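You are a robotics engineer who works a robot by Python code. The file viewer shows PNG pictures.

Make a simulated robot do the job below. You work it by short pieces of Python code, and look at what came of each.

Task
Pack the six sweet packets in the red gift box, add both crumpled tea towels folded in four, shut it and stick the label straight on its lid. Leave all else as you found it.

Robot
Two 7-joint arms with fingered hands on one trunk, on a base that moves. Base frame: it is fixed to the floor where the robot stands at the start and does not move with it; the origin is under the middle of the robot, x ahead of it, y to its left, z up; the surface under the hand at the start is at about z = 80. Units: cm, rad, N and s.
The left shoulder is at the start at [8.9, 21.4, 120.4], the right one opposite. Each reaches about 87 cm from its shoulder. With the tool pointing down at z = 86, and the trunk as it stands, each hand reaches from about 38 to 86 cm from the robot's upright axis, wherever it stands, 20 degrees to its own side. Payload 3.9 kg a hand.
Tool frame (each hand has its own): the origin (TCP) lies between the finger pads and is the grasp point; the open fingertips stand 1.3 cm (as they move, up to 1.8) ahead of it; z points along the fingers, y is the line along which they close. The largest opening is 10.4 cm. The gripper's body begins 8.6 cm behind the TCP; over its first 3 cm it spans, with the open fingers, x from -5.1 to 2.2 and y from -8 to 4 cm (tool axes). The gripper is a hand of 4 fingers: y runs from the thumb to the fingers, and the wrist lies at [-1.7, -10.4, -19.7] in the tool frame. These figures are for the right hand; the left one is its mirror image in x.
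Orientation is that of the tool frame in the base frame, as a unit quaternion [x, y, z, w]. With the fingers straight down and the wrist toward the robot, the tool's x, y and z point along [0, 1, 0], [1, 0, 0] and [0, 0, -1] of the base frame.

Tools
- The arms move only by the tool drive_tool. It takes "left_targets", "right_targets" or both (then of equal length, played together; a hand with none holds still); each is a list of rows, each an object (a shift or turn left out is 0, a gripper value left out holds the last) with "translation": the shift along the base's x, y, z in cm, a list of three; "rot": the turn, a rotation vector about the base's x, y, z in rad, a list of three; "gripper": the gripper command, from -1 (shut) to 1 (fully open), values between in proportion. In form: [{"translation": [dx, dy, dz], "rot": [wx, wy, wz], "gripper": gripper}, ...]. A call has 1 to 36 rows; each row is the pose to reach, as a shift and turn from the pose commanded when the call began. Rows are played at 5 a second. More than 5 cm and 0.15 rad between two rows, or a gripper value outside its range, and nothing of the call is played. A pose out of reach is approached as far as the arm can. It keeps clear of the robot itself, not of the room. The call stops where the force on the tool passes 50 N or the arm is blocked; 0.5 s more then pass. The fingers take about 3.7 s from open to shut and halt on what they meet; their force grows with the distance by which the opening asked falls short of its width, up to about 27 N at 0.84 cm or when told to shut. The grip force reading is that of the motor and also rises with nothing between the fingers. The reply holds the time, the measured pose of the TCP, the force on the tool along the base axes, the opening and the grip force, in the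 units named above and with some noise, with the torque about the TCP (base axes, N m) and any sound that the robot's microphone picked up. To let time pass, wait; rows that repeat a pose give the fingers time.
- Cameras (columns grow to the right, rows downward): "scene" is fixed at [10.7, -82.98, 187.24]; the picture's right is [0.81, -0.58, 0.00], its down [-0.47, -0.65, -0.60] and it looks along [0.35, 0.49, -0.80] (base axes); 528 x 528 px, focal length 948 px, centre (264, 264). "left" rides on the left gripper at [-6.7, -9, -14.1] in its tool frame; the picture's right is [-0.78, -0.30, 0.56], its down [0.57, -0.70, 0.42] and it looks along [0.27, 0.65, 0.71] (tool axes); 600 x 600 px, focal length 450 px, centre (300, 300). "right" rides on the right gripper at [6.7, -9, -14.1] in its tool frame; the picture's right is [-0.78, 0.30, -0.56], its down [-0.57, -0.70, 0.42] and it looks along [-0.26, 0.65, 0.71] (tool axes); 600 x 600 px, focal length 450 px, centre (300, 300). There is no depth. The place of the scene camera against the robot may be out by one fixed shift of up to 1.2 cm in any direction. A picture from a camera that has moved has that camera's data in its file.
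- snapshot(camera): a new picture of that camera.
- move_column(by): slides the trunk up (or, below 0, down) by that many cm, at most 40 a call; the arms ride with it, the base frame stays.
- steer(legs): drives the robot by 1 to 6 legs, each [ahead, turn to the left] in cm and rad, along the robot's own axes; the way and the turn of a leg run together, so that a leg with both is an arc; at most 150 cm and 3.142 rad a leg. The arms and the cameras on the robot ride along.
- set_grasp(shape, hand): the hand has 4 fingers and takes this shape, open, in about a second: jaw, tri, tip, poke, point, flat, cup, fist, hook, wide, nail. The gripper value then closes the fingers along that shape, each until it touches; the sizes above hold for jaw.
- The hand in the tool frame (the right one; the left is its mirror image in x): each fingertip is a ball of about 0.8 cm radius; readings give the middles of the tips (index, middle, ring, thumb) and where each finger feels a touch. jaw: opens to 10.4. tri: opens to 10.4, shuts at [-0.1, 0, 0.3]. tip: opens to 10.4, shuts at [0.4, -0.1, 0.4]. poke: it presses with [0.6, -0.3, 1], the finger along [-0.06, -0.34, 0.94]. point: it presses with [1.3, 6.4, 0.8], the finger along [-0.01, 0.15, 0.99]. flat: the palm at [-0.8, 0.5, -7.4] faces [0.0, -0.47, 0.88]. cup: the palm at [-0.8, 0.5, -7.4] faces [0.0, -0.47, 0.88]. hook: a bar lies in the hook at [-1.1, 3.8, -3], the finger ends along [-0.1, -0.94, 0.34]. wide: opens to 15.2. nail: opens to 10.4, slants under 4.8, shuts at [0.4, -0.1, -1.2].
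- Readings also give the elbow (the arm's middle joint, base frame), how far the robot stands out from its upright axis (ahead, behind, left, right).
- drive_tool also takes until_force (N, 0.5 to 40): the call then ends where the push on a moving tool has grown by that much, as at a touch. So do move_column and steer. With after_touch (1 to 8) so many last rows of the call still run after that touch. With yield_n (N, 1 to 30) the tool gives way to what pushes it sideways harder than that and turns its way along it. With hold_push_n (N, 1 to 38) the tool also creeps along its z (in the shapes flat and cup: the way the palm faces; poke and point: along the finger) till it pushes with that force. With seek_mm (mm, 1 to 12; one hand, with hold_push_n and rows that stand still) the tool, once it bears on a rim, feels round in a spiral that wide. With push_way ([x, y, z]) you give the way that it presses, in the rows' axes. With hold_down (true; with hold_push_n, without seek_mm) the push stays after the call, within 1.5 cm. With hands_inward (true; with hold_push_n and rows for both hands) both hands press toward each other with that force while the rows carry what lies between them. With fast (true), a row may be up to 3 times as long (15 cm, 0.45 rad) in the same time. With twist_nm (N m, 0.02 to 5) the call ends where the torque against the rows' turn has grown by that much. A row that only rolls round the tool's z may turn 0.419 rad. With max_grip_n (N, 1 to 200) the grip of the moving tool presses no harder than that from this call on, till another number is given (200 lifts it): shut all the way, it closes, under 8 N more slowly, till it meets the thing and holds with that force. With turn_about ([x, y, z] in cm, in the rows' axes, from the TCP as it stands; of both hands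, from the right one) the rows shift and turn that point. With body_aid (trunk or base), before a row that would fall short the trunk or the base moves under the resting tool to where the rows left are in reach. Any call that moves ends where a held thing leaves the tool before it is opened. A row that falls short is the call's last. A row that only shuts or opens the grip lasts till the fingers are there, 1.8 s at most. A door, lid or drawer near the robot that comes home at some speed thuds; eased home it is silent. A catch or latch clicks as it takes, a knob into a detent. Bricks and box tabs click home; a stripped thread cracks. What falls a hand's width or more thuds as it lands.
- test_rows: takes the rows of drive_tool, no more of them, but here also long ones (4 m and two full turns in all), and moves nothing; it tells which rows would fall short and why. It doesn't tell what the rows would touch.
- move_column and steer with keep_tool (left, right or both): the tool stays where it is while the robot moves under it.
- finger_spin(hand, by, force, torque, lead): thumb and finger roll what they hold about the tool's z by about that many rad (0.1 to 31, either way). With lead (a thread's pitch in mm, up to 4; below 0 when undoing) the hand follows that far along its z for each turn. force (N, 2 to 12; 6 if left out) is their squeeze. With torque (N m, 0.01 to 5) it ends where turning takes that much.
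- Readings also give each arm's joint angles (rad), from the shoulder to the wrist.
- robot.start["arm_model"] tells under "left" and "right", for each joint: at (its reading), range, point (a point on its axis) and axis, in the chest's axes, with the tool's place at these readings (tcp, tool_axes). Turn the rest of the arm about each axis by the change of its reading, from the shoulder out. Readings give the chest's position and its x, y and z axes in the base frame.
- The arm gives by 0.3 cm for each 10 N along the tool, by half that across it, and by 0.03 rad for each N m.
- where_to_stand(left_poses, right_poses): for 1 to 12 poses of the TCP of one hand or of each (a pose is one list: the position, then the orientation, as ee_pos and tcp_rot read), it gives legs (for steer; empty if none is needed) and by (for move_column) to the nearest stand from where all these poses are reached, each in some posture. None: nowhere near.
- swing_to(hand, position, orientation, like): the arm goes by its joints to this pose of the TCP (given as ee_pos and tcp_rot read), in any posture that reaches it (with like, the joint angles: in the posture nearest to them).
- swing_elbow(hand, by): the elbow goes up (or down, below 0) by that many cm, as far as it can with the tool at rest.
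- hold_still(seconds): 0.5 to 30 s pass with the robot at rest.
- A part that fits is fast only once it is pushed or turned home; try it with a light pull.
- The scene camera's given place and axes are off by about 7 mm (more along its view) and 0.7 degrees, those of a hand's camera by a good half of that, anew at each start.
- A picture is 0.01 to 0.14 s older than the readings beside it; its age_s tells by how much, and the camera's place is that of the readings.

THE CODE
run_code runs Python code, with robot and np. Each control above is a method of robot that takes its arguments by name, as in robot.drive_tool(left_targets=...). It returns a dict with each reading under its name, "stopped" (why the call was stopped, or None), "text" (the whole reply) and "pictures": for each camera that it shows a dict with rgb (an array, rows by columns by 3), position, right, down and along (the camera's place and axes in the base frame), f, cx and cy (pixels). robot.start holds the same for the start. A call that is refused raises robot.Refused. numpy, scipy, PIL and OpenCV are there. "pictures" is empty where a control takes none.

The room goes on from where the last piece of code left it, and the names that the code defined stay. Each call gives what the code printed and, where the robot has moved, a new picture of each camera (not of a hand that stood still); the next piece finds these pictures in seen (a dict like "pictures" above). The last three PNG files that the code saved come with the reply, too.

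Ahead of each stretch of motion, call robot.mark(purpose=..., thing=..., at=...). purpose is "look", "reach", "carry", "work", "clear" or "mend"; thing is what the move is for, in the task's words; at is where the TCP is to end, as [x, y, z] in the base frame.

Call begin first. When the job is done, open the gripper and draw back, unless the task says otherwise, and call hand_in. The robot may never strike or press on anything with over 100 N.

Request:
begin()

```text
The code runs in /workdir/runs/start0.
time_s: 0.0
left_ee_pos: [59.88, -9.65, 110.65]
left_tcp_rot: [0.709, 0.705, 0.003, 0.002]
left_contact_force: [0.0, 0.0, 0.0]
left_torque: [0.0, 0.0, 0.0]
left_gripper_width: 10.37
left_gripper_force: 0.1
left_shape: jaw
left_fingertips: [[-1.14, 5.85, 0.28], [1.1, 6.09, 0.38], [3.48, 5.9, 0.05], [-0.03, -6.03, 0.12]]
left_joint angles: [2.005, 0.586, -1.578, 1.288, -1.642, 1.234, -1.974]
left_elbow: [34.81, 23.0, 133.5]
right_ee_pos: [33.89, -38.6, 94.44]
right_tcp_rot: [0.705, 0.709, 0.001, -0.001]
right_contact_force: [0.0, 0.0, 0.0]
right_torque: [0.0, 0.0, 0.0]
right_gripper_width: 10.37
right_gripper_force: 0.1
right_shape: jaw
right_fingertips: [[1.22, 5.87, 0.31], [-1.19, 6.01, 0.38], [-3.55, 5.86, 0.05], [-0.03, -6.01, 0.12]]
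right_joint angles: [0.866, 2.546, -1.573, 2.41, -1.157, 0.208, 2.948]
right_elbow: [-3.38, -42.4, 135.3]
trunk travel left (down, up): [-62.9, 31.1]
robot x, y, heading: [-0.36, -0.35, 0.003]
stands out: [68.0, 24.0, 30.0, 51.0]
chest position: [0.01, -0.01, 117.65]
chest axes: [[1.0, 0.0, -0.0001], [0.0, 1.0, 0.0002], [0.0001, -0.0002, 1.0]]
at 0 s; pictures: scene, right, left
```

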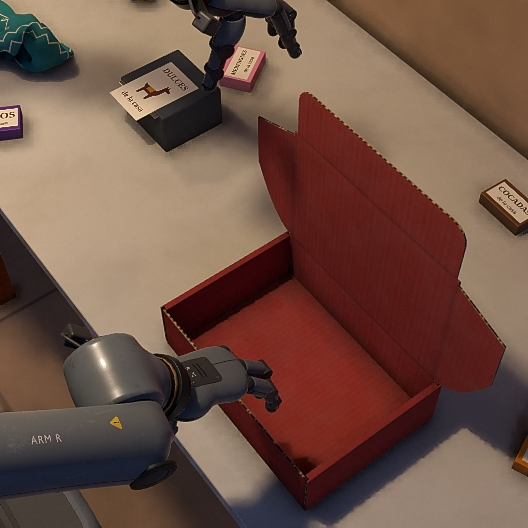

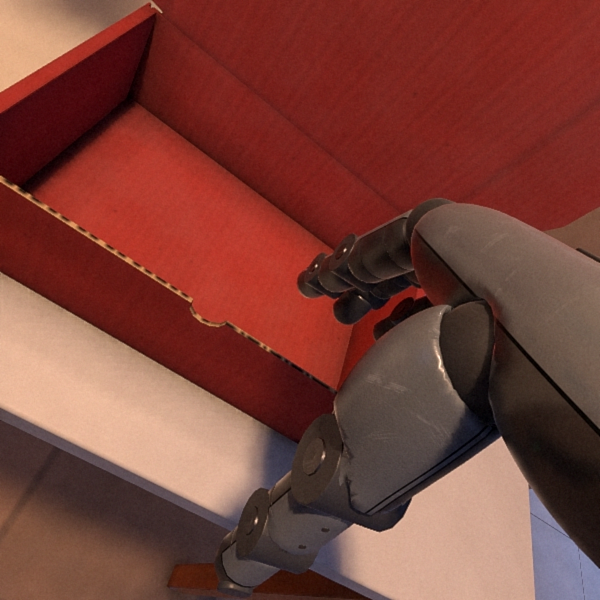

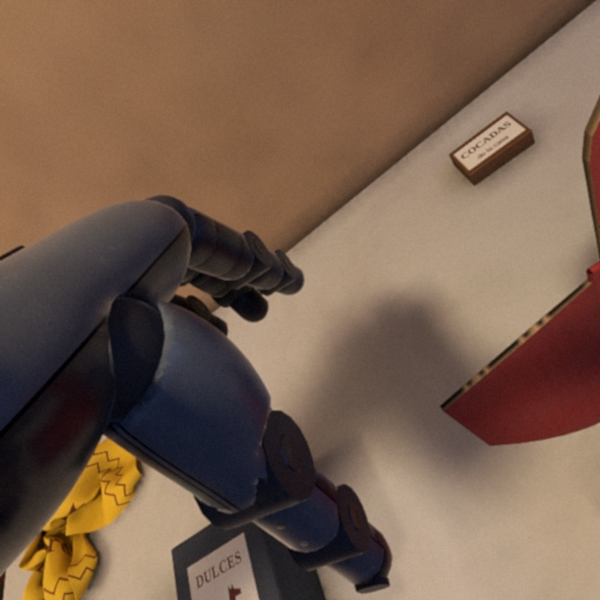

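```python
import numpy as np, cv2, json, os, time
from PIL import Image
from scipy.spatial.transform import Rotation as R
print(os.getcwd())
st=robot.start
for k,v in st.items():
    if k!='pictures': print(k, v if k!='text' else '')
for k,p in st['pictures'].items():
    print(k,{a:b for a,b in p.items() if a!='rgb'})
print([m for m in dir(robot) if not m.startswith('_')])
def save(p,name,scale=2,crop=None,gain=1.0):
    im=p['rgb'] if isinstance(p,dict) else p
    im=np.asarray(im).astype(np.uint8)
    if crop: im=im[crop[1]:crop[3],crop[0]:crop[2]]
    if gain!=1: im=np.clip(255*(im/255.)**(1/gain),0,255).astype(np.uint8)
    im=cv2.resize(im,None,fx=scale,fy=scale,interpolation=cv2.INTER_CUBIC)
    Image.fromarray(im).save(name)
save(st['pictures']['scene'],'s.png',2,gain=1.4)
save(st['pictures']['left'],'l.png',2,gain=1.4)
save(st['pictures']['right'],'r.png',2,gain=1.4)
```

```text
/workdir/runs/start0
stopped None
text 
time_s 0.0
left_ee_pos [59.88, -9.65, 110.65]
left_tcp_rot [0.709, 0.705, 0.003, 0.002]
left_contact_force [0.0, 0.0, 0.0]
left_torque [0.0, 0.0, 0.0]
left_gripper_width 10.37
left_gripper_force 0.1
left_shape jaw
left_fingertips [[-1.14, 5.85, 0.28], [1.1, 6.09, 0.38], [3.48, 5.9, 0.05], [-0.03, -6.03, 0.12]]
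left_joint angles [2.005, 0.586, -1.578, 1.288, -1.642, 1.234, -1.974]
left_elbow [34.81, 23.0, 133.5]
right_ee_pos [33.89, -38.6, 94.44]
right_tcp_rot [0.705, 0.709, 0.001, -0.001]
right_contact_force [0.0, 0.0, 0.0]
right_torque [0.0, 0.0, 0.0]
right_gripper_width 10.37
right_gripper_force 0.1
right_shape jaw
right_fingertips [[1.22, 5.87, 0.31], [-1.19, 6.01, 0.38], [-3.55, 5.86, 0.05], [-0.03, -6.01, 0.12]]
right_joint angles [0.866, 2.546, -1.573, 2.41, -1.157, 0.208, 2.948]
right_elbow [-3.38, -42.4, 135.3]
trunk travel left (down, up) [-62.9, 31.1]
robot x, y, heading [-0.36, -0.35, 0.003]
stands out [68.0, 24.0, 30.0, 51.0]
chest position [0.01, -0.01, 117.65]
chest axes [[1.0, 0.0, -0.0001], [0.0, 1.0, 0.0002], [0.0001, -0.0002, 1.0]]
arm_model {'left': {'at': [2.00538, 0.58591, -1.57743, 1.28893, -1.64148, 1.23325, -1.97362], 'range': [[-1.15192, 2.96706], [-0.40143, 2.56563], [-2.56563, 2.56563], [0.03491, 2.51327], [-2.86234, 2.86234], [-2.00713, 2.00713], [-3.00197, 3.00197]], 'point': [[6.98, 15.37, 0.01], [8.85, 21.46, 2.79], [16.4, 22.76, 6.86], [34.78, 22.97, 15.84], [42.41, 14.69, 16.91], [49.27, -7.87, 12.58], [52.61, -7.89, 8.22]], 'axis': [[0.0, -0.9554, -0.2954], [-0.4211, -0.2679, 0.8665], [-0.8702, -0.1501, -0.4693], [0.4194, 0.2743, -0.8654], [-0.4905, 0.8706, 0.0382], [0.7323, 0.388, 0.5596], [-0.6081, 0.003, 0.7938]], 'slides': [False, False, False, False, False, False, False], 'tcp': [59.86, -9.6, -6.99], 'tool_axes': [[0.0052, 1.0, 0.0003], [1.0, -0.0052, 0.008], [0.008, 0.0002, -1.0]]}, 'right': {'at': [0.86533, 2.54591, -1.57237, 2.4103, -1.15663, 0.20769, 2.94804], 'range': [[-1.15192, 2.96706], [-0.40143, 2.56563], [-2.56563, 2.56563], [0.03491, 2.51327], [-2.86234, 2.86234], [-2.00713, 2.00713], [-3.00197, 3.00197]], 'point': [[6.98, -15.34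, 0.01], [8.55, -22.07, 0.7], [4.42, -27.5, 6.06], [-3.45, -42.4, 17.67], [5.11, -45.66, 11.04], [23.41, -40.38, -3.53], [26.72, -40.35, -7.92]], 'axis': [[0.0, -0.9553, 0.2957], [-0.6483, -0.2251, -0.7274], [-0.4759, -0.6259, 0.6178], [0.6492, 0.2239, 0.7269], [0.7505, -0.033, -0.6601], [0.1478, 0.9818, 0.119], [0.6016, 0.0063, -0.7988]], 'slides': [False, False, False, False, False, False, False], 'tcp': [33.84, -38.57, -23.18], 'tool_axes': [[-0.0059, 1.0, 0.0034], [1.0, 0.0059, -0.0003], [-0.0003, 0.0034, -1.0]]}}
scene {'position': array([ 10.7 , -82.98, 187.24]), 'right': array([ 0.8134, -0.5817,  0.    ]), 'down': array([-0.4652, -0.6506, -0.6003]), 'along': array([ 0.3492,  0.4883, -0.7998]), 'f': 948.0, 'cx': 264.0, 'cy': 264.0, 'age_s': 0.072}
right {'position': array([ 24.67, -31.99, 108.58]), 'right': array([ 0.3007, -0.7757,  0.5549]), 'down': array([-0.6987, -0.5752, -0.4254]), 'along': array([ 0.6491, -0.2597, -0.7149]), 'f': 450.0, 'cx': 300.0, 'cy': 300.0, 'age_s': 0.048}
left {'position': array([ 50.71, -16.38, 124.67]), 'right': array([-0.2968, -0.7744, -0.5589]), 'down': array([-0.6946,  0.5766, -0.43  ]), 'along': array([ 0.6553,  0.2606, -0.7091]), 'f': 450.0, 'cx': 300.0, 'cy': 300.0, 'age_s': 0.048}
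['Refused', 'start']
at 0 s; pictures: s.png, l.png, r.png
```

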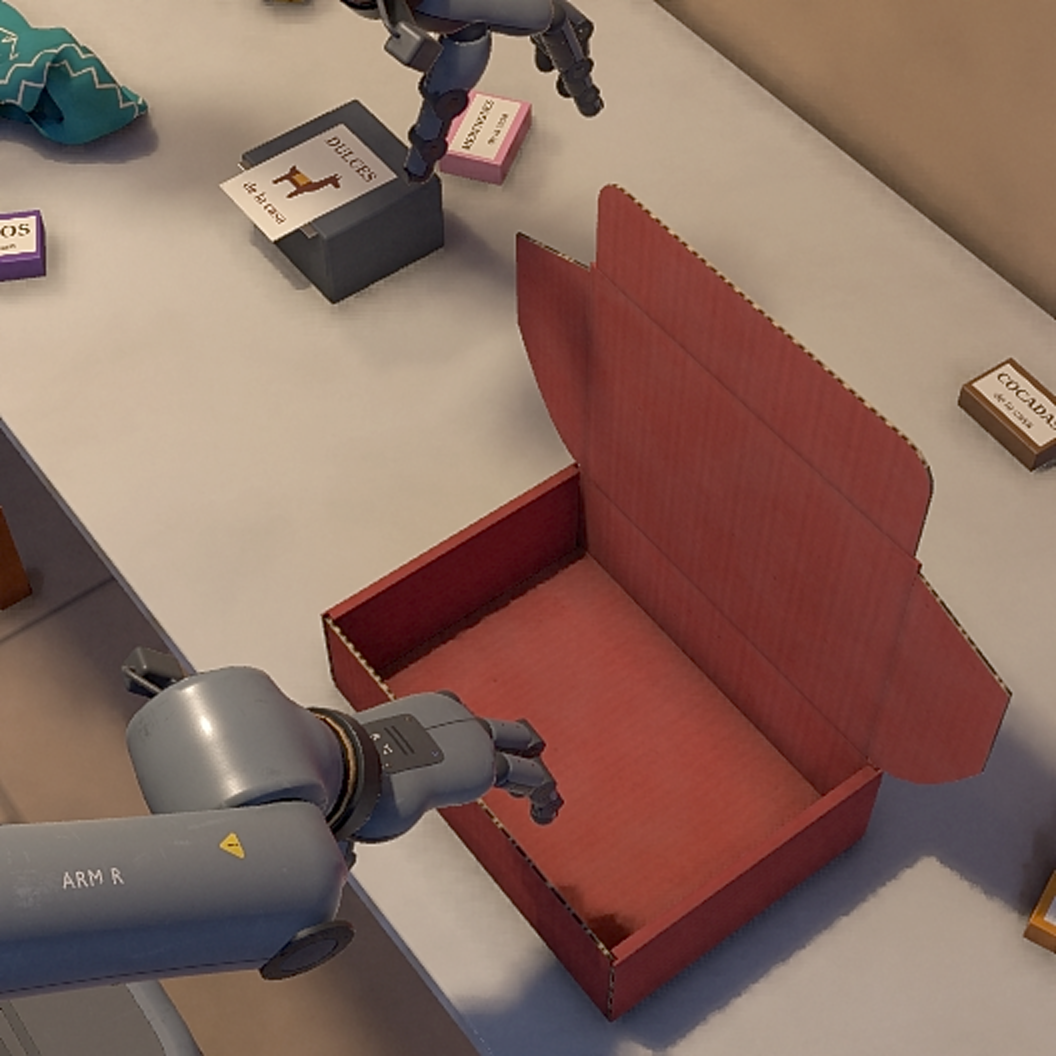

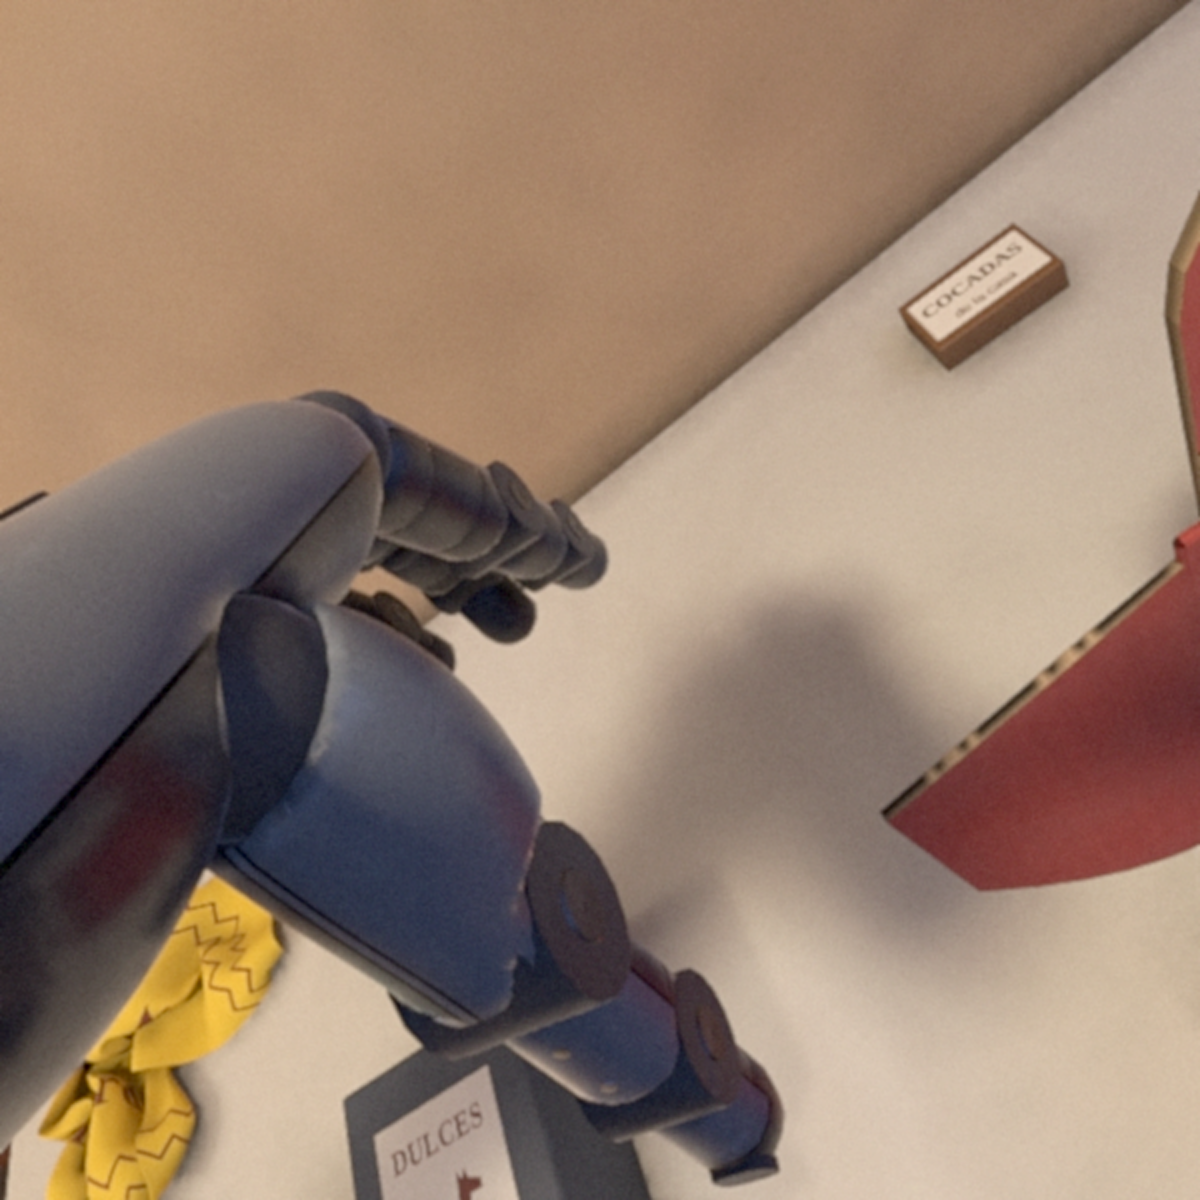

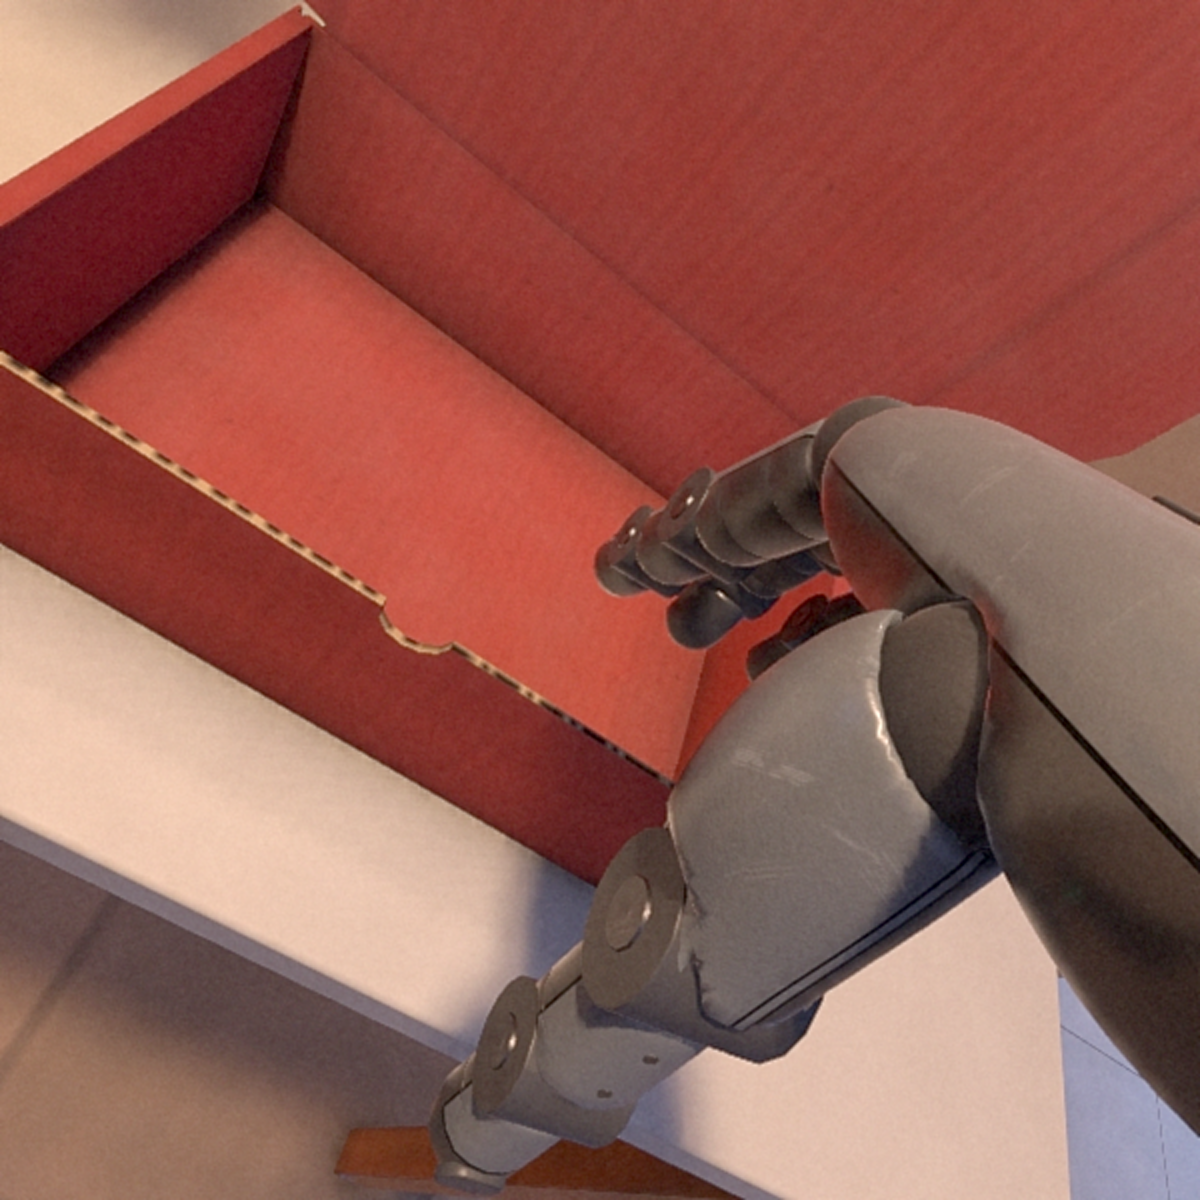

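```python
np.set_printoptions(precision=2,suppress=True,linewidth=150)
def ray(p,u,v):
    d=np.array(p['along'])+np.array(p['right'])*(u-p['cx'])/p['f']+np.array(p['down'])*(v-p['cy'])/p['f']
    return np.array(p['position'],float),d/np.linalg.norm(d)
def onz(p,u,v,z=80):
    o,d=ray(p,u,v); return o+d*(z-o[2])/d[2]
def proj(p,X):
    X=np.asarray(X,float)-np.array(p['position'])
    z=X@np.array(p['along'])
    return np.stack([p['cx']+p['f']*(X@np.array(p['right']))/z,p['cy']+p['f']*(X@np.array(p['down']))/z],-1)
def tri(*obs):
    A=np.zeros((3,3));b=np.zeros(3);rs=[]
    for p,u,v in obs:
        o,d=ray(p,u,v);M=np.eye(3)-np.outer(d,d);A+=M;b+=M@o;rs.append((o,M))
    X=np.linalg.solve(A,b)
    return X,[round(float(np.linalg.norm(M@(X-o))),2) for o,M in rs]
S0=st['pictures']['scene'];L0=st['pictures']['left'];R0=st['pictures']['right']
def s2(u,v,z=80): return onz(S0,u/2,v/2,z)
print('box bottom corners', s2(612,1020),s2(866,836),s2(333,680), 'inner',s2(585,553,80.3))
for h in (86,87,88):
    print(h,'top', s2(613,965,h),s2(881,770,h),s2(325,615,h),s2(578,464,h))
print('tri back-left top',tri((S0,578/2,464/2),(R0,305/2,8/2)))
print('tri back-left inner bottom',tri((S0,585/2,553/2),(R0,263/2,195/2)))
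print('left flap tip',tri((S0,518/2,234/2),(L0,884/2,815/2)))
print('left flap 2',tri((S0,519/2,323/2),(L0,980/2,889/2)))
print('left flap root',tri((S0,592/2,266/2),(L0,1180/2,563/2)))
print('cocadas',tri((S0,960/2,392/2),(L0,942/2,350/2)),tri((S0,1013/2,358/2),(L0,902/2,312/2)))
print('table front', s2(0,415),s2(190,670),s2(480,1040))
print('table back', s2(650,0),s2(1056,320))
print('table back L', onz(L0,1190/2,0),onz(L0,580/2,497/2))
print('table R', onz(R0,0,820/2),onz(R0,740/2,1190/2),onz(R0,1058/2,975/2),onz(R0,1070/2,1190/2))
for n,(u,v) in dict(pink=(485,130),purple=(10,235),cocadas=(1025,400),orange=(1050,900),teal=(60,90),label=(310,180)).items(): print(n,s2(u,v,82.5))
print('yellow',onz(L0,220/2,950/2,82),onz(L0,120/2,1150/2,82))
print('holder',s2(333,302),s2(444,247))
for uv in [(0,0),(528,0),(0,528),(528,528)]: print(uv,onz(S0,*uv))
```

```text
box bottom corners [ 40.39 -50.02  80.  ] [ 60.73 -49.65  80.  ] [ 39.57 -20.25  80.  ] inner [ 59.36 -21.78  80.3 ]
86 top [ 40.75 -49.28  86.  ] [ 61.67 -48.68  86.  ] [ 40.16 -19.26  86.  ] [ 60.88 -18.7   86.  ]
87 top [ 40.45 -49.61  87.  ] [ 61.17 -49.02  87.  ] [ 39.87 -19.89  87.  ] [ 60.38 -19.34  87.  ]
88 top [ 40.15 -49.95  88.  ] [ 60.67 -49.35  88.  ] [ 39.58 -20.52  88.  ] [ 59.89 -19.97  88.  ]
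tri back-left top (array([ 60.68, -18.83,  86.5 ]), [0.16, 0.16])
tri back-left inner bottom (array([ 60.79, -19.86,  77.38]), [0.22, 0.22])
left flap tip (array([ 59.39, -13.24, 104.01]), [0.39, 0.39])
left flap 2 (array([ 59.19, -13.42,  96.29]), [0.46, 0.46])
left flap root (array([ 59.33, -20.81, 107.33]), [0.45, 0.45])
cocadas (array([ 90.05, -26.78,  81.64]), [0.09, 0.09]) (array([ 95.19, -26.79,  81.62]), [0.25, 0.25])
table front [31.81 13.74 80.  ] [ 32.2  -14.01  80.  ] [ 33.33 -46.49  80.  ]
table back [100.73  24.16  80.  ] [102.28 -24.87  80.  ]
table back L [103.02 -52.14  80.  ] [101.86  -1.77  80.  ]
table R [ 31.35 -29.18  80.  ] [ 32.16 -55.85  80.  ] [ 48.62 -73.9   80.  ] [ 38.8  -74.29  80.  ]
pink [77.3  16.21 82.5 ]
purple [40.16 27.79 82.5 ]
cocadas [ 92.62 -30.6   82.5 ]
orange [ 65.7  -60.09  82.5 ]
teal [51.24 40.94 82.5 ]
label [62.5  19.48 82.5 ]
yellow [84.73 37.72 82.  ] [75.35 48.59 82.  ]
holder [57.97  9.16 80.  ] [68.35  9.12 80.  ]
(0, 0) [53.46 57.97 80.  ]
(528, 0) [130.25   3.05  80.  ]
(0, 528) [  9.94 -30.95  80.  ]
(528, 528) [ 60.18 -66.88  80.  ]
at 0 s; pictures: none, as the robot has not moved
```

```python
from scipy.spatial.transform import Slerp
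last=dict(st)
RD=R.from_matrix(np.array([[0,1,0],[1,0,0],[0,0,-1]],float).T)
def ori(yaw=0,pitch=0,roll=0):
    # fingers down; yaw about base z (deg, + = left); pitch + = fingers lean forward; roll + = fingers lean to the left
    return R.from_euler('z',yaw,degrees=True)*R.from_euler('y',-pitch,degrees=True)*R.from_euler('x',roll,degrees=True)*RD
def pose(h): return np.array(last[h+'_ee_pos'],float),R.from_quat(last[h+'_tcp_rot'])
CAM={'left':dict(p=[-6.7,-9,-14.1],r=[-0.78,-0.30,0.56],d=[0.57,-0.70,0.42],a=[0.27,0.65,0.71]),
     'right':dict(p=[6.7,-9,-14.1],r=[-0.78,0.30,-0.56],d=[-0.57,-0.70,0.42],a=[-0.26,0.65,0.71])}
for h in CAM:
    P,Q=pose(h);pp=st['pictures'][h]
    CAM[h]=dict(p=Q.inv().apply(pp['position']-P),r=Q.inv().apply(pp['right']),d=Q.inv().apply(pp['down']),a=Q.inv().apply(pp['along']))
def vcam(h,P,Q):
    c=CAM[h];return dict(position=np.array(P)+Q.apply(c['p']),right=Q.apply(c['r']),down=Q.apply(c['d']),along=Q.apply(c['a']),f=450.,cx=300.,cy=300.)
ML=np.zeros((600,600),np.uint8)
cv2.fillPoly(ML,[np.array([(0,245),(140,195),(175,195),(260,235),(305,270),(300,297),(268,305),(255,323),(228,335),(272,400),(300,420),(315,470),(360,490),(395,550),(390,592),(355,592),(250,525),(205,522),(195,495),(105,430),(0,570)])],1)
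MASK={'left':ML,'right':ML[:,::-1].copy()}
def path(h,wps,vmax=4.5,wmax=0.135,smooth=True,n=None,blend=0.0):
    """wps: list of (pos,rot,grip or None); returns absolute samples"""
    P,Q=pose(h)
    Ps=[P]+[np.array(w[0],float) for w in wps];Qs=[Q]
    for w in wps: Qs.append(w[1] if w[1] is not None else Qs[-1])
    Gs=[GR[h]]
    for w in wps: Gs.append(w[2] if len(w)>2 and w[2] is not None else Gs[-1])
    L=[max(np.linalg.norm(Ps[i+1]-Ps[i])/vmax,(Qs[i+1]*Qs[i].inv()).magnitude()/wmax,1e-3) for i in range(len(wps))]
    c=np.r_[0,np.cumsum(L)];T=c[-1]
    if n is None: n=int(np.ceil(T+(1.0 if smooth else 0)))
    n=max(n,1)
    if smooth and n>2:
        w=np.ones(n);w[0]=0.55;w[-1]=0.45
        s=np.cumsum(w)/w.sum()*T
    else: s=np.arange(1,n+1)/n*T
    s=np.clip(s,0,T)
    sl=Slerp(c,R.concatenate(Qs));Pa=np.array(Ps)
    def pf(x): return np.array([np.interp(x,c,Pa[:,k]) for k in range(3)])
    out=[]
    for x in s:
        b=min(blend,x,T-x)
        p=np.mean([pf(x+d) for d in np.linspace(-b,b,9)],0) if b>0 else pf(x)
        out.append((p,sl([x])[0],float(np.interp(x,c,Gs))))
    return out
GR={'left':1.0,'right':1.0}
def torows(h,smp,base=None):
    P,Q=base or pose(h)
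    return [dict(translation=[float(x) for x in (p-P)],rot=[float(x) for x in (q*Q.inv()).as_rotvec()],gripper=float(np.clip(g,-1,1))) for p,q,g in smp]
def test(h,smp):
    r=robot.test_rows(**{h+'_targets':torows(h,smp[:36])});return r['text']
import matplotlib; matplotlib.use('Agg'); import matplotlib.pyplot as plt
def foot(h,P,Q,z=80):
    c=vcam(h,P,Q);xs,ys=np.meshgrid(np.arange(20,110,1.),np.arange(-90,130,1.),indexing='ij')
    X=np.stack([xs,ys,np.full_like(xs,z)],-1);uv=proj(c,X);dep=(X-c['position'])@c['along']
    ok=(dep>0)&(uv>=0).all(-1)&(uv<599).all(-1);ui=np.clip(uv,0,599).astype(int)
    return ok&(MASK[h][ui[...,1],ui[...,0]]==0)
cands=[((50,15,125),ori(45)),((48,30,128),ori(30,-15)),((45,40,128),ori(20,-20)),((50,20,130),ori(50,-15)),((45,35,130),ori(35,-10,-15)),((45,45,125),ori(40,-10))]
fig,ax=plt.subplots(3,2,figsize=(13,9))
for a,(P,Q) in zip(ax.flat,cands):
    a.imshow(foot('left',P,Q)[::-1,::-1],extent=(130,-90,20,110));a.set_title(str(P))
    a.plot([41,43,16,28],[51,80,77,40],'ro')
    print(P,test('left',[(np.array(P),Q,1)]))
plt.savefig('f.png',dpi=80)
```

```text
Traceback (most recent call last):
  File "code3", line 49, in <module>
    import matplotlib; matplotlib.use('Agg'); import matplotlib.pyplot as plt
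    ^^^^^^^^^^^^^^^^^
ModuleNotFoundError: No module named 'matplotlib'
at 0 s; pictures: none, as the robot has not moved
```

```python
def foot(h,P,Q,z=80):
    c=vcam(h,P,Q);xs,ys=np.meshgrid(np.arange(20,110,1.),np.arange(-90,130,1.),indexing='ij')
    X=np.stack([xs,ys,np.full_like(xs,z)],-1);uv=proj(c,X);dep=(X-c['position'])@c['along']
    ok=(dep>0)&(uv>=0).all(-1)&(uv<599).all(-1);ui=np.clip(uv,0,599).astype(int)
    return ok&(MASK[h][ui[...,1],ui[...,0]]==0)
def showfoot(cands,name='f.png',pts=[(51,41),(80,43),(77,16),(40,28),(92,-30),(66,-60)]):
    ims=[]
    for h,P,Q in cands:
        m=foot(h,P,Q)[::-1,::-1]
        im=cv2.resize((m*140+40).astype(np.uint8),None,fx=2.5,fy=2.5,interpolation=cv2.INTER_NEAREST);im=cv2.cvtColor(im,cv2.COLOR_GRAY2RGB)
        f=lambda x,y:(int((130-y)*2.5),int((110-x)*2.5))
        cv2.rectangle(im,f(32,-74),f(102,125),(0,0,255),1)
        for y in (0,50,100): cv2.line(im,f(20,y),f(110,y),(0,120,0),1)
        for x,y in pts: cv2.circle(im,f(x,y),5,(255,0,0),-1)
        cv2.putText(im,str(P),(330,15),0,0.5,(255,255,0),1);im[-2:]=255;im[:,-2:]=255
        ims.append(im)
    if len(ims)%2: ims.append(ims[-1]*0)
    Image.fromarray(np.vstack([np.hstack(ims[i:i+2]) for i in range(0,len(ims),2)])).save(name)
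cands=[((50,15,125),ori(45)),((48,30,128),ori(30,-15)),((45,40,128),ori(20,-20)),((50,20,130),ori(50,-15)),((45,35,130),ori(35,-10,-15)),((45,45,125),ori(40,-10)),((45,55,125),ori(0,0,15)),((45,45,125),ori(10,0,20))]
showfoot([('left',P,Q) for P,Q in cands])
for P,Q in cands: print(P,test('left',[(np.array(P),Q,1)]))
```

```text
(50, 15, 125) every row is in reach
left fingertips at the last pose, as now bent (base frame): [[55.0, 18.4, 124.7], [53.5, 20.1, 124.6], [51.8, 21.7, 125.0], [45.8, 10.8, 124.9]]
(48, 30, 128) every row is in reach
left fingertips at the last pose, as now bent (base frame): [[53.5, 31.8, 126.2], [52.4, 33.8, 126.1], [51.3, 36.0, 126.5], [43.0, 27.1, 129.5]]
(45, 40, 128) every row is in reach
left fingertips at the last pose, as now bent (base frame): [[50.5, 40.8, 125.7], [49.8, 42.9, 125.6], [49.1, 45.2, 126.0], [39.7, 38.1, 130.0]]
(50, 20, 130) every row is in reach
left fingertips at the last pose, as now bent (base frame): [[54.5, 23.6, 128.2], [52.8, 25.1, 128.1], [51.0, 26.7, 128.5], [46.3, 15.6, 131.5]]
(45, 35, 130) every row is in reach
left fingertips at the last pose, as now bent (base frame): [[50.5, 37.4, 129.0], [49.2, 39.1, 128.3], [47.8, 41.1, 128.1], [40.2, 31.6, 131.0]]
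(45, 45, 125) every row is in reach
left fingertips at the last pose, as now bent (base frame): [[50.2, 47.8, 123.7], [48.8, 49.6, 123.6], [47.3, 51.5, 124.0], [40.5, 41.2, 125.9]]
(45, 55, 125) left hand would fall short: row 1 (row 1: joint 7 at its end (1 is at the shoulder); short by 14.2 cm and 0.052 rad; another posture of the arm reaches the last pose; with body_aid the robot looks for a place from which the rows are in reach)
left fingertips at the last pose, as now bent (base frame): [[50.9, 53.9, 124.4], [51.0, 56.2, 124.9], [51.0, 58.4, 125.9], [39.0, 55.1, 124.9]]
(45, 45, 125) every row is in reach
left fingertips at the last pose, as now bent (base frame): [[51.0, 45.0, 124.3], [50.7, 47.2, 125.0], [50.3, 49.3, 126.2], [39.1, 44.0, 124.9]]
at 0 s; pictures: scene, f.png
```

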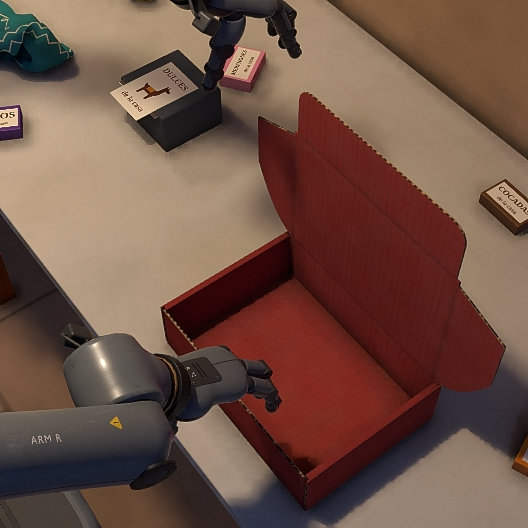

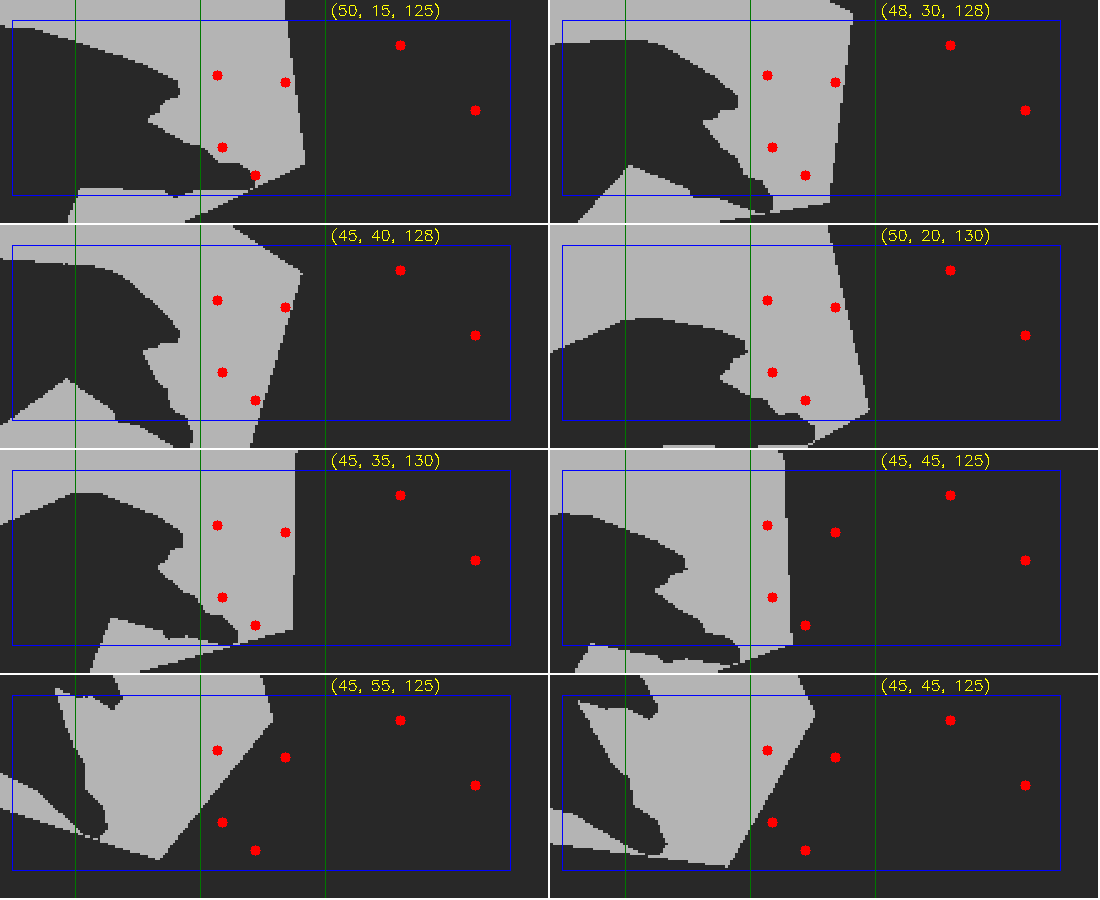

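```python
print(s2(1028,928,82),s2(1056,875,82),s2(1050,945,82))
cands=[('left',(45,35,128),ori(15,-10,20)),('left',(42,35,125),ori(10,-10,15)),('left',(42,30,125),ori(15,-10,25)),('left',(42,35,125),ori(5,-15,20)),
 ('right',(52,-68,108),ori(20)),('right',(52,-70,108),ori(0)),('right',(55,-72,108),ori(30,0,-10)),('right',(50,-68,112),ori(10,0,-15))]
showfoot(cands)
for h,P,Q in cands: print(P,test(h,[(np.array(P),Q,1)]).split('\n')[0])
```

```text
[ 63.59 -60.53  82.  ] [ 67.46 -59.    82.  ] [ 63.87 -62.08  82.  ]
(45, 35, 128) every row is in reach
(42, 35, 125) every row is in reach
(42, 30, 125) every row is in reach
(42, 35, 125) every row is in reach
(52, -68, 108) every row is in reach
(52, -70, 108) every row is in reach
(55, -72, 108) right hand would fall short: row 1 (row 1: the arm is stretched; short by 1.7 cm and 0.017 rad; no clear posture reaches the last pose from here; it does with the base 20.0 cm ahead and 0.0 to the left; it does with the tool turned by [-0.14, -0.506, 0.07] rad about the base axes; with body_aid the robot looks for a place from which the rows are in reach)
(50, -68, 112) every row is in reach
at 0 s; pictures: scene, f.png
```

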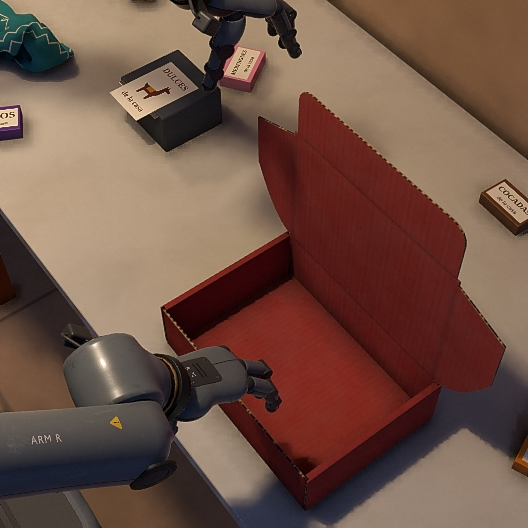

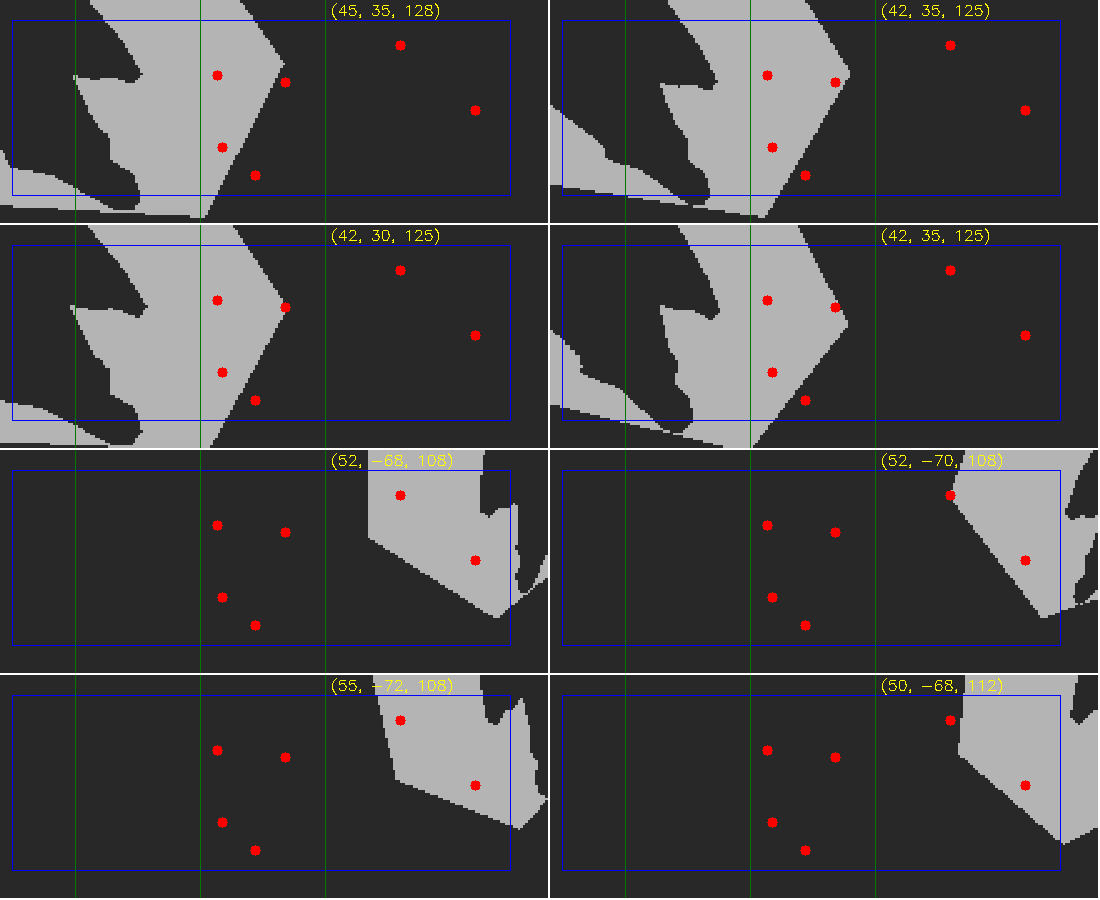

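```python
LOG=[]
def upd(r,quiet=False):
    for k,v in r.items():
        if k not in('pictures',): last[k]=v
    LOG.append(r)
    if not quiet: brief(r)
    return r
def brief(r,hs=('left','right')):
    s='t=%.1f stopped=%s'%(r.get('time_s',-1),r.get('stopped'))
    for h in hs:
        if h+'_ee_pos' in r:
            s+='\n  %s p=%s F=%s w=%s gf=%s'%(h[0].upper(),r[h+'_ee_pos'],r.get(h+'_contact_force'),r.get(h+'_gripper_width'),r.get(h+'_gripper_force'))
    known=set(st.keys())
    ex={k:v for k,v in r.items() if k not in known}
    if ex: s+='\n  extra: '+str(ex)
    print(s)
def play(L=None,Rr=None,quiet=False,**kw):
    n=max(len(L or []),len(Rr or []))
    if L: L=L+[L[-1]]*(n-len(L))
    if Rr: Rr=Rr+[Rr[-1]]*(n-len(Rr))
    i=0;r=None
    while i<n:
        a={}
        if L: a['left_targets']=torows('left',L[i:i+36])
        if Rr: a['right_targets']=torows('right',Rr[i:i+36])
        r=robot.drive_tool(**a,**kw);upd(r,True)
        j=min(i+36,n)-1
        if L: GR['left']=L[j][2]
        if Rr: GR['right']=Rr[j][2]
        if r['stopped']: break
        i+=36
    if not quiet: brief(r,[h for h,x in (('left',L),('right',Rr)) if x])
    return r
def go(h,wps,quiet=False,vmax=4.5,wmax=0.135,n=None,blend=1.5,**kw):
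    s=path(h,wps,vmax,wmax,n=n,blend=blend)
    return play(**{('L' if h=='left' else 'Rr'):s},quiet=quiet,**kw)
def go2(wl,wr,quiet=False,vmax=4.5,wmax=0.135,blend=1.5,**kw):
    n=max(len(path('left',wl,vmax,wmax)),len(path('right',wr,vmax,wmax)))
    return play(path('left',wl,vmax,wmax,n=n,blend=blend),path('right',wr,vmax,wmax,n=n,blend=blend),quiet=quiet,**kw)
def mark(p,t,at): robot.mark(purpose=p,thing=t,at=[float(x) for x in at])
mark('look','sweet packets and tea towels',(42,35,125))
r=go2([((42,35,125),ori(10,-10,15))],[((36,-45,102),ori(3)),((48,-66,108),ori(10,0,-5))])
print(r['text']); print(r['pictures'].keys())
```

```text
t=1.6 stopped=None
  L p=[57.59, -3.81, 112.46] F=[0.1, 0.0, -0.2] w=10.37 gf=0.1
  R p=[34.31, -39.79, 95.68] F=[-0.1, 0.1, -0.1] w=10.37 gf=0.1
  extra: {'right hand out of reach, approached as far as the arm can': 'row 2 (row 2: joint 2 at its end (1 is at the shoulder); short by 2.8 cm and 0.017 rad)', "left joints allow a turn about the tool's z of": [0.698, -1.571], "right joints allow a turn about the tool's z of": [0.0, -5.236]}
time_s: 1.6
left_ee_pos: [57.59, -3.81, 112.46]
left_tcp_rot: [0.703, 0.711, 0.004, -0.017]
left_contact_force: [0.1, 0.0, -0.2]
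left_torque: [0.0, -0.01, 0.0]
left_gripper_width: 10.37
left_gripper_force: 0.1
left_shape: jaw
left_fingertips: [[-1.14, 5.85, 0.28], [1.1, 6.09, 0.38], [3.48, 5.9, 0.05], [-0.03, -6.03, 0.12]]
left_joint angles: [2.025, 0.782, -1.571, 1.478, -1.613, 1.292, -1.988]
left_elbow: [33.11, 28.2, 134.9]
right_ee_pos: [34.31, -39.79, 95.68]
right_tcp_rot: [0.701, 0.713, 0.0, -0.001]
right_contact_force: [-0.1, 0.1, -0.1]
right_torque: [-0.02, -0.02, -0.01]
right_gripper_width: 10.37
right_gripper_force: 0.1
right_shape: jaw
right_fingertips: [[1.22, 5.87, 0.31], [-1.19, 6.01, 0.38], [-3.46, 6.05, 0.02], [-0.03, -6.01, 0.12]]
right_joint angles: [1.004, 2.56, -1.644, 2.375, -1.152, 0.309, 2.901]
right_elbow: [-4.99, -42.6, 133.81]
right hand out of reach, approached as far as the arm can: row 2 (row 2: joint 2 at its end (1 is at the shoulder); short by 2.8 cm and 0.017 rad)
left joints allow a turn about the tool's z of: [0.698, -1.571]
right joints allow a turn about the tool's z of: [0.0, -5.236]
trunk travel left (down, up): [-62.9, 31.1]
robot x, y, heading: [-0.36, -0.35, 0.003]
stands out: [65.0, 24.0, 36.0, 52.0]
chest position: [0.03, -0.04, 117.64]
chest axes: [[1.0, 0.0, -0.0003], [0.0, 1.0, 0.0004], [0.0003, -0.0004, 1.0]]
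dict_keys([])
at 2 s; pictures: scene, right, left
```

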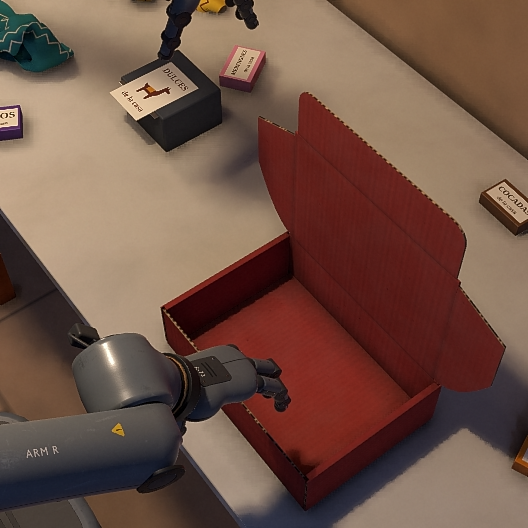

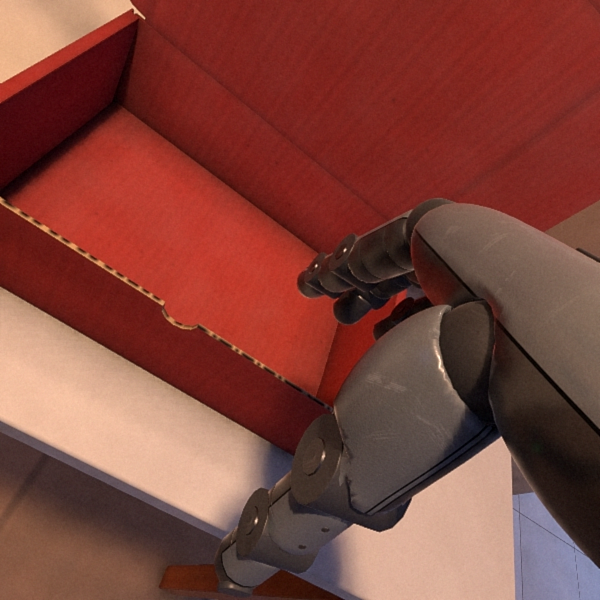

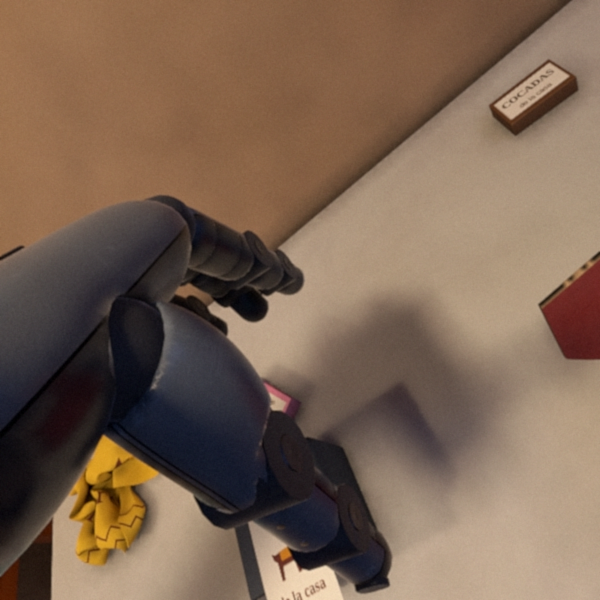

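```python
AM=st['arm_model']
def fkc(h,q):
    m=AM[h];Rm=np.eye(3);t=np.zeros(3);pts=[];axs=[]
    for i in range(7):
        a=np.array(m['axis'][i]);a=a/np.linalg.norm(a);p=np.array(m['point'][i])
        pts.append(Rm@p+t);axs.append(Rm@a)
        Ri=R.from_rotvec(a*(q[i]-m['at'][i])).as_matrix()
        t=t+Rm@(p-Ri@p);Rm=Rm@Ri
    return Rm@np.array(m['tcp'])+t,Rm@np.array(m['tool_axes']).T,np.array(pts),np.array(axs)
def chest(): return np.array(last['chest position'],float),np.array(last['chest axes'],float).T
def fk(h,q,ch=None):
    c,A=ch or chest();p,M,pts,ax=fkc(h,q)
    return A@p+c,A@M,pts@A.T+c,ax@A.T
def ik(h,P,Q,q0,ch=None,it=60,lim=True,center=0.0):
    q=np.array(q0,float);rg=np.array(AM[h]['range']);Mt=Q.as_matrix()
    for k in range(it):
        p,M,pts,ax=fk(h,q,ch)
        e=np.r_[(np.array(P)-p)/30,R.from_matrix(Mt@M.T).as_rotvec()]
        if np.linalg.norm(e)<2e-4 and (center==0 or k>25): break
        J=np.vstack([np.cross(ax,p-pts).T/30,ax.T])
        Ji=J.T@np.linalg.inv(J@J.T+1e-3*np.eye(6))
        dq=Ji@e
        if center and k<it-10:
            u=(q-rg.mean(1))/(np.diff(rg)[:,0]/2)
            dq+=(np.eye(7)-np.linalg.pinv(J)@J)@(-center*u**5)
        dq*=min(1,0.4/max(np.abs(dq).max(),1e-9));q=q+dq
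        if lim: q=np.clip(q,rg[:,0]+0.01,rg[:,1]-0.01)
    p,M,pts,ax=fk(h,q,ch)
    return q,np.linalg.norm(np.array(P)-p),R.from_matrix(Mt@M.T).magnitude(),pts
def sols(h,P,Q,ch=None,n=24,seed=0):
    rg=np.array(AM[h]['range']);rs=np.random.RandomState(seed);out=[]
    for i in range(n):
        q,e,er,pts=ik(h,P,Q,rs.uniform(rg[:,0],rg[:,1]),ch,center=0.3)
        if e<0.2 and er<0.01 and not any(np.abs(q-o[0]).max()<0.3 for o in out): out.append((q,np.minimum(q-rg[:,0],rg[:,1]-q).min(),pts[3]))
    return sorted(out,key=lambda o:-o[1])
for h in ('left','right'):
    p,M,pts,ax=fk(h,last[h+'_joint angles']);print(p,last[h+'_ee_pos']);print(pts)
for q,m,e in sols('right',(48,-66,108),ori(10,0,-5)): print(q,round(m,2),e)
print()
for q,m,e in sols('right',(50,-35,84),ori(0)): print(q,round(m,2),e)
print()
for q,m,e in sols('left',(45,15,81),ori(0)): print(q,round(m,2),e)
print(onz(seen['left'],50,520),onz(seen['left'],50,598))
for w in ([((48,-66,108),ori(10,0,-5))],[((40,-47,100),ori(3)),((48,-66,108),ori(10,0,-5))],[((41,-44,99),ori(3)),((48,-66,108),ori(10,0,-5))]):
    print(test('right',path('right',w,blend=1.5)))
print(test('left',path('left',[((42,35,125),ori(10,-10,15))])))
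```

```text
[ 57.6   -3.72 112.53] [57.59, -3.81, 112.46]
[[  7.01  15.33 117.65]
 [  8.86  21.41 120.47]
 [ 15.77  24.25 124.88]
 [ 33.13  28.19 134.97]
 [ 40.71  19.89 136.27]
 [ 47.51  -2.77 132.41]
 [ 50.73  -2.6  127.97]]
[ 34.32 -39.74  95.67] [34.31, -39.79, 95.68]
[[  7.01 -15.38 117.64]
 [  8.75 -22.04 118.55]
 [  4.09 -27.56 123.36]
 [ -4.95 -42.68 133.78]
 [  4.09 -46.24 127.98]
 [ 23.93 -41.61 115.33]
 [ 27.23 -41.56 110.94]]
[-0.25  1.61  0.5   1.39  1.76 -1.22 -0.45] 0.79 [  7.56 -51.29 119.78]
[ 1.37  1.99 -1.7   1.13 -0.67  0.98  2.13] 0.57 [  8.41 -49.69 127.54]
[ 1.    2.   -1.37  1.14 -0.6   0.97  2.12] 0.57 [  8.46 -49.55 127.96]
[ 0.06  1.36  0.51  1.42  1.43 -1.46 -0.44] 0.55 [ 10.46 -50.84 113.06]
[1.84 0.69 2.01 1.46 1.82 1.52 1.17] 0.48 [ 34.13 -32.73 129.53]
[ 1.72  0.69  1.8   1.07 -1.14 -1.61 -1.57] 0.4 [ 34.57 -33.66 126.91]

[ 1.03  1.72 -1.49  1.93 -2.05  0.49 -2.32] 0.59 [ 15.02 -49.98 123.58]
[ 0.26  1.63 -0.62  1.9  -2.04  0.63 -2.49] 0.51 [ 12.15 -51.   118.48]
[-0.05  0.24  0.13  2.11  0.28 -1.43 -0.  ] 0.4 [  8.4  -29.69  89.55]
[-0.01  1.51 -0.51  2.17  0.61 -0.75  1.04] 0.34 [  9.44 -51.11 114.34]
[ 0.43  1.71 -1.06  2.18  0.51 -0.59  1.3 ] 0.33 [ 12.24 -50.9  120.33]
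[-1.03  2.42  0.42  1.81 -2.04  0.21 -1.9 ] 0.12 [ 20.48 -43.23 131.38]
[ 1.76 -0.34  2.26  1.95 -0.72 -1.18 -1.56] 0.06 [ 33.49  -6.   118.  ]
[-0.09  0.47  0.34  1.94 -2.53  1.33  2.99] 0.01 [  7.04 -36.45  92.23]
[ 1.77 -0.37  2.56  2.16  2.69  1.2   1.25] 0.01 [ 32.82  -5.12 117.18]

[ 1.3   1.24 -1.69  2.2  -2.55  1.02 -1.51] 0.32 [ 27.58  44.16 120.25]
[-0.21  0.16 -0.48  2.22 -0.22 -1.37  0.44] 0.3 [ 3.17 25.6  89.02]
[ 0.69  1.23 -1.05  2.2  -2.59  1.16 -1.85] 0.27 [ 21.79  46.95 111.15]
[ 0.23  1.01 -0.94  2.31  0.12 -1.28  1.27] 0.2 [ 14.58  45.19 101.3 ]
[83.89 67.2  80.  ] [71.55 66.15 80.  ]
every row is in reach
right fingertips at the last pose, as now bent (base frame): [[53.6, -63.8, 107.6], [54.1, -66.0, 107.7], [54.5, -68.4, 108.3], [42.1, -67.0, 107.9]]
every row is in reach
right fingertips at the last pose, as now bent (base frame): [[53.6, -63.8, 107.6], [54.1, -66.0, 107.7], [54.5, -68.4, 108.3], [42.1, -67.0, 107.9]]
every row is in reach
right fingertips at the last pose, as now bent (base frame): [[53.6, -63.8, 107.6], [54.1, -66.0, 107.7], [54.5, -68.4, 108.3], [42.1, -67.0, 107.9]]
every row is in reach
left fingertips at the last pose, as now bent (base frame): [[47.8, 34.9, 123.4], [47.6, 37.2, 123.9], [47.3, 39.4, 124.9], [36.1, 33.9, 126.0]]
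at 2 s; pictures: scene
```

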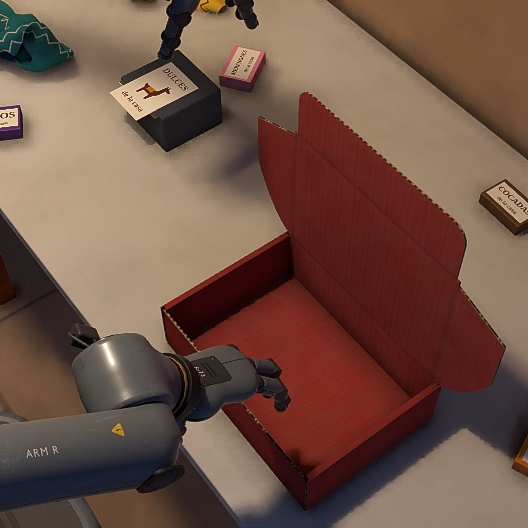

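```python
def chk(L=None,Rr=None):
    n=max(len(L or []),len(Rr or []));a={}
    if L: a['left_targets']=torows('left',(L+[L[-1]]*(n-len(L)))[:36])
    if Rr: a['right_targets']=torows('right',(Rr+[Rr[-1]]*(n-len(Rr)))[:36])
    t=robot.test_rows(**a)['text']
    return t.startswith('every row is in reach'),t
_play=play
def play(L=None,Rr=None,quiet=False,force=False,**kw):
    if not force and not kw.get('body_aid'):
        ok,t=chk(L,Rr)
        if not ok: raise RuntimeError('not played: '+t)
    r=_play(L,Rr,quiet,**kw)
    if any('out of reach' in k for k in r): print('!!',{k:v for k,v in r.items() if 'out of reach' in k})
    return r
r=go2([((42,35,125),ori(10,-10,15))],[((40,-47,100),ori(3)),((48,-66,108),ori(10,0,-5))])
print(last['left_joint angles'],last['right_joint angles'])
```

```text
t=5.0 stopped=None
  L p=[42.0, 34.89, 125.08] F=[0.1, 0.1, -0.1] w=10.37 gf=0.1
  R p=[47.93, -65.95, 107.96] F=[0.0, 0.0, -0.2] w=10.37 gf=0.0
  extra: {"left joints allow a turn about the tool's z of": [0.175, -0.524], "right joints allow a turn about the tool's z of": [0.524, -0.698]}
[2.121, 1.871, -1.457, 1.866, -1.515, 1.803, -2.714] [1.253, 1.997, -1.595, 1.145, -0.66, 0.974, 2.142]
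at 5 s; pictures: scene, right, left
```

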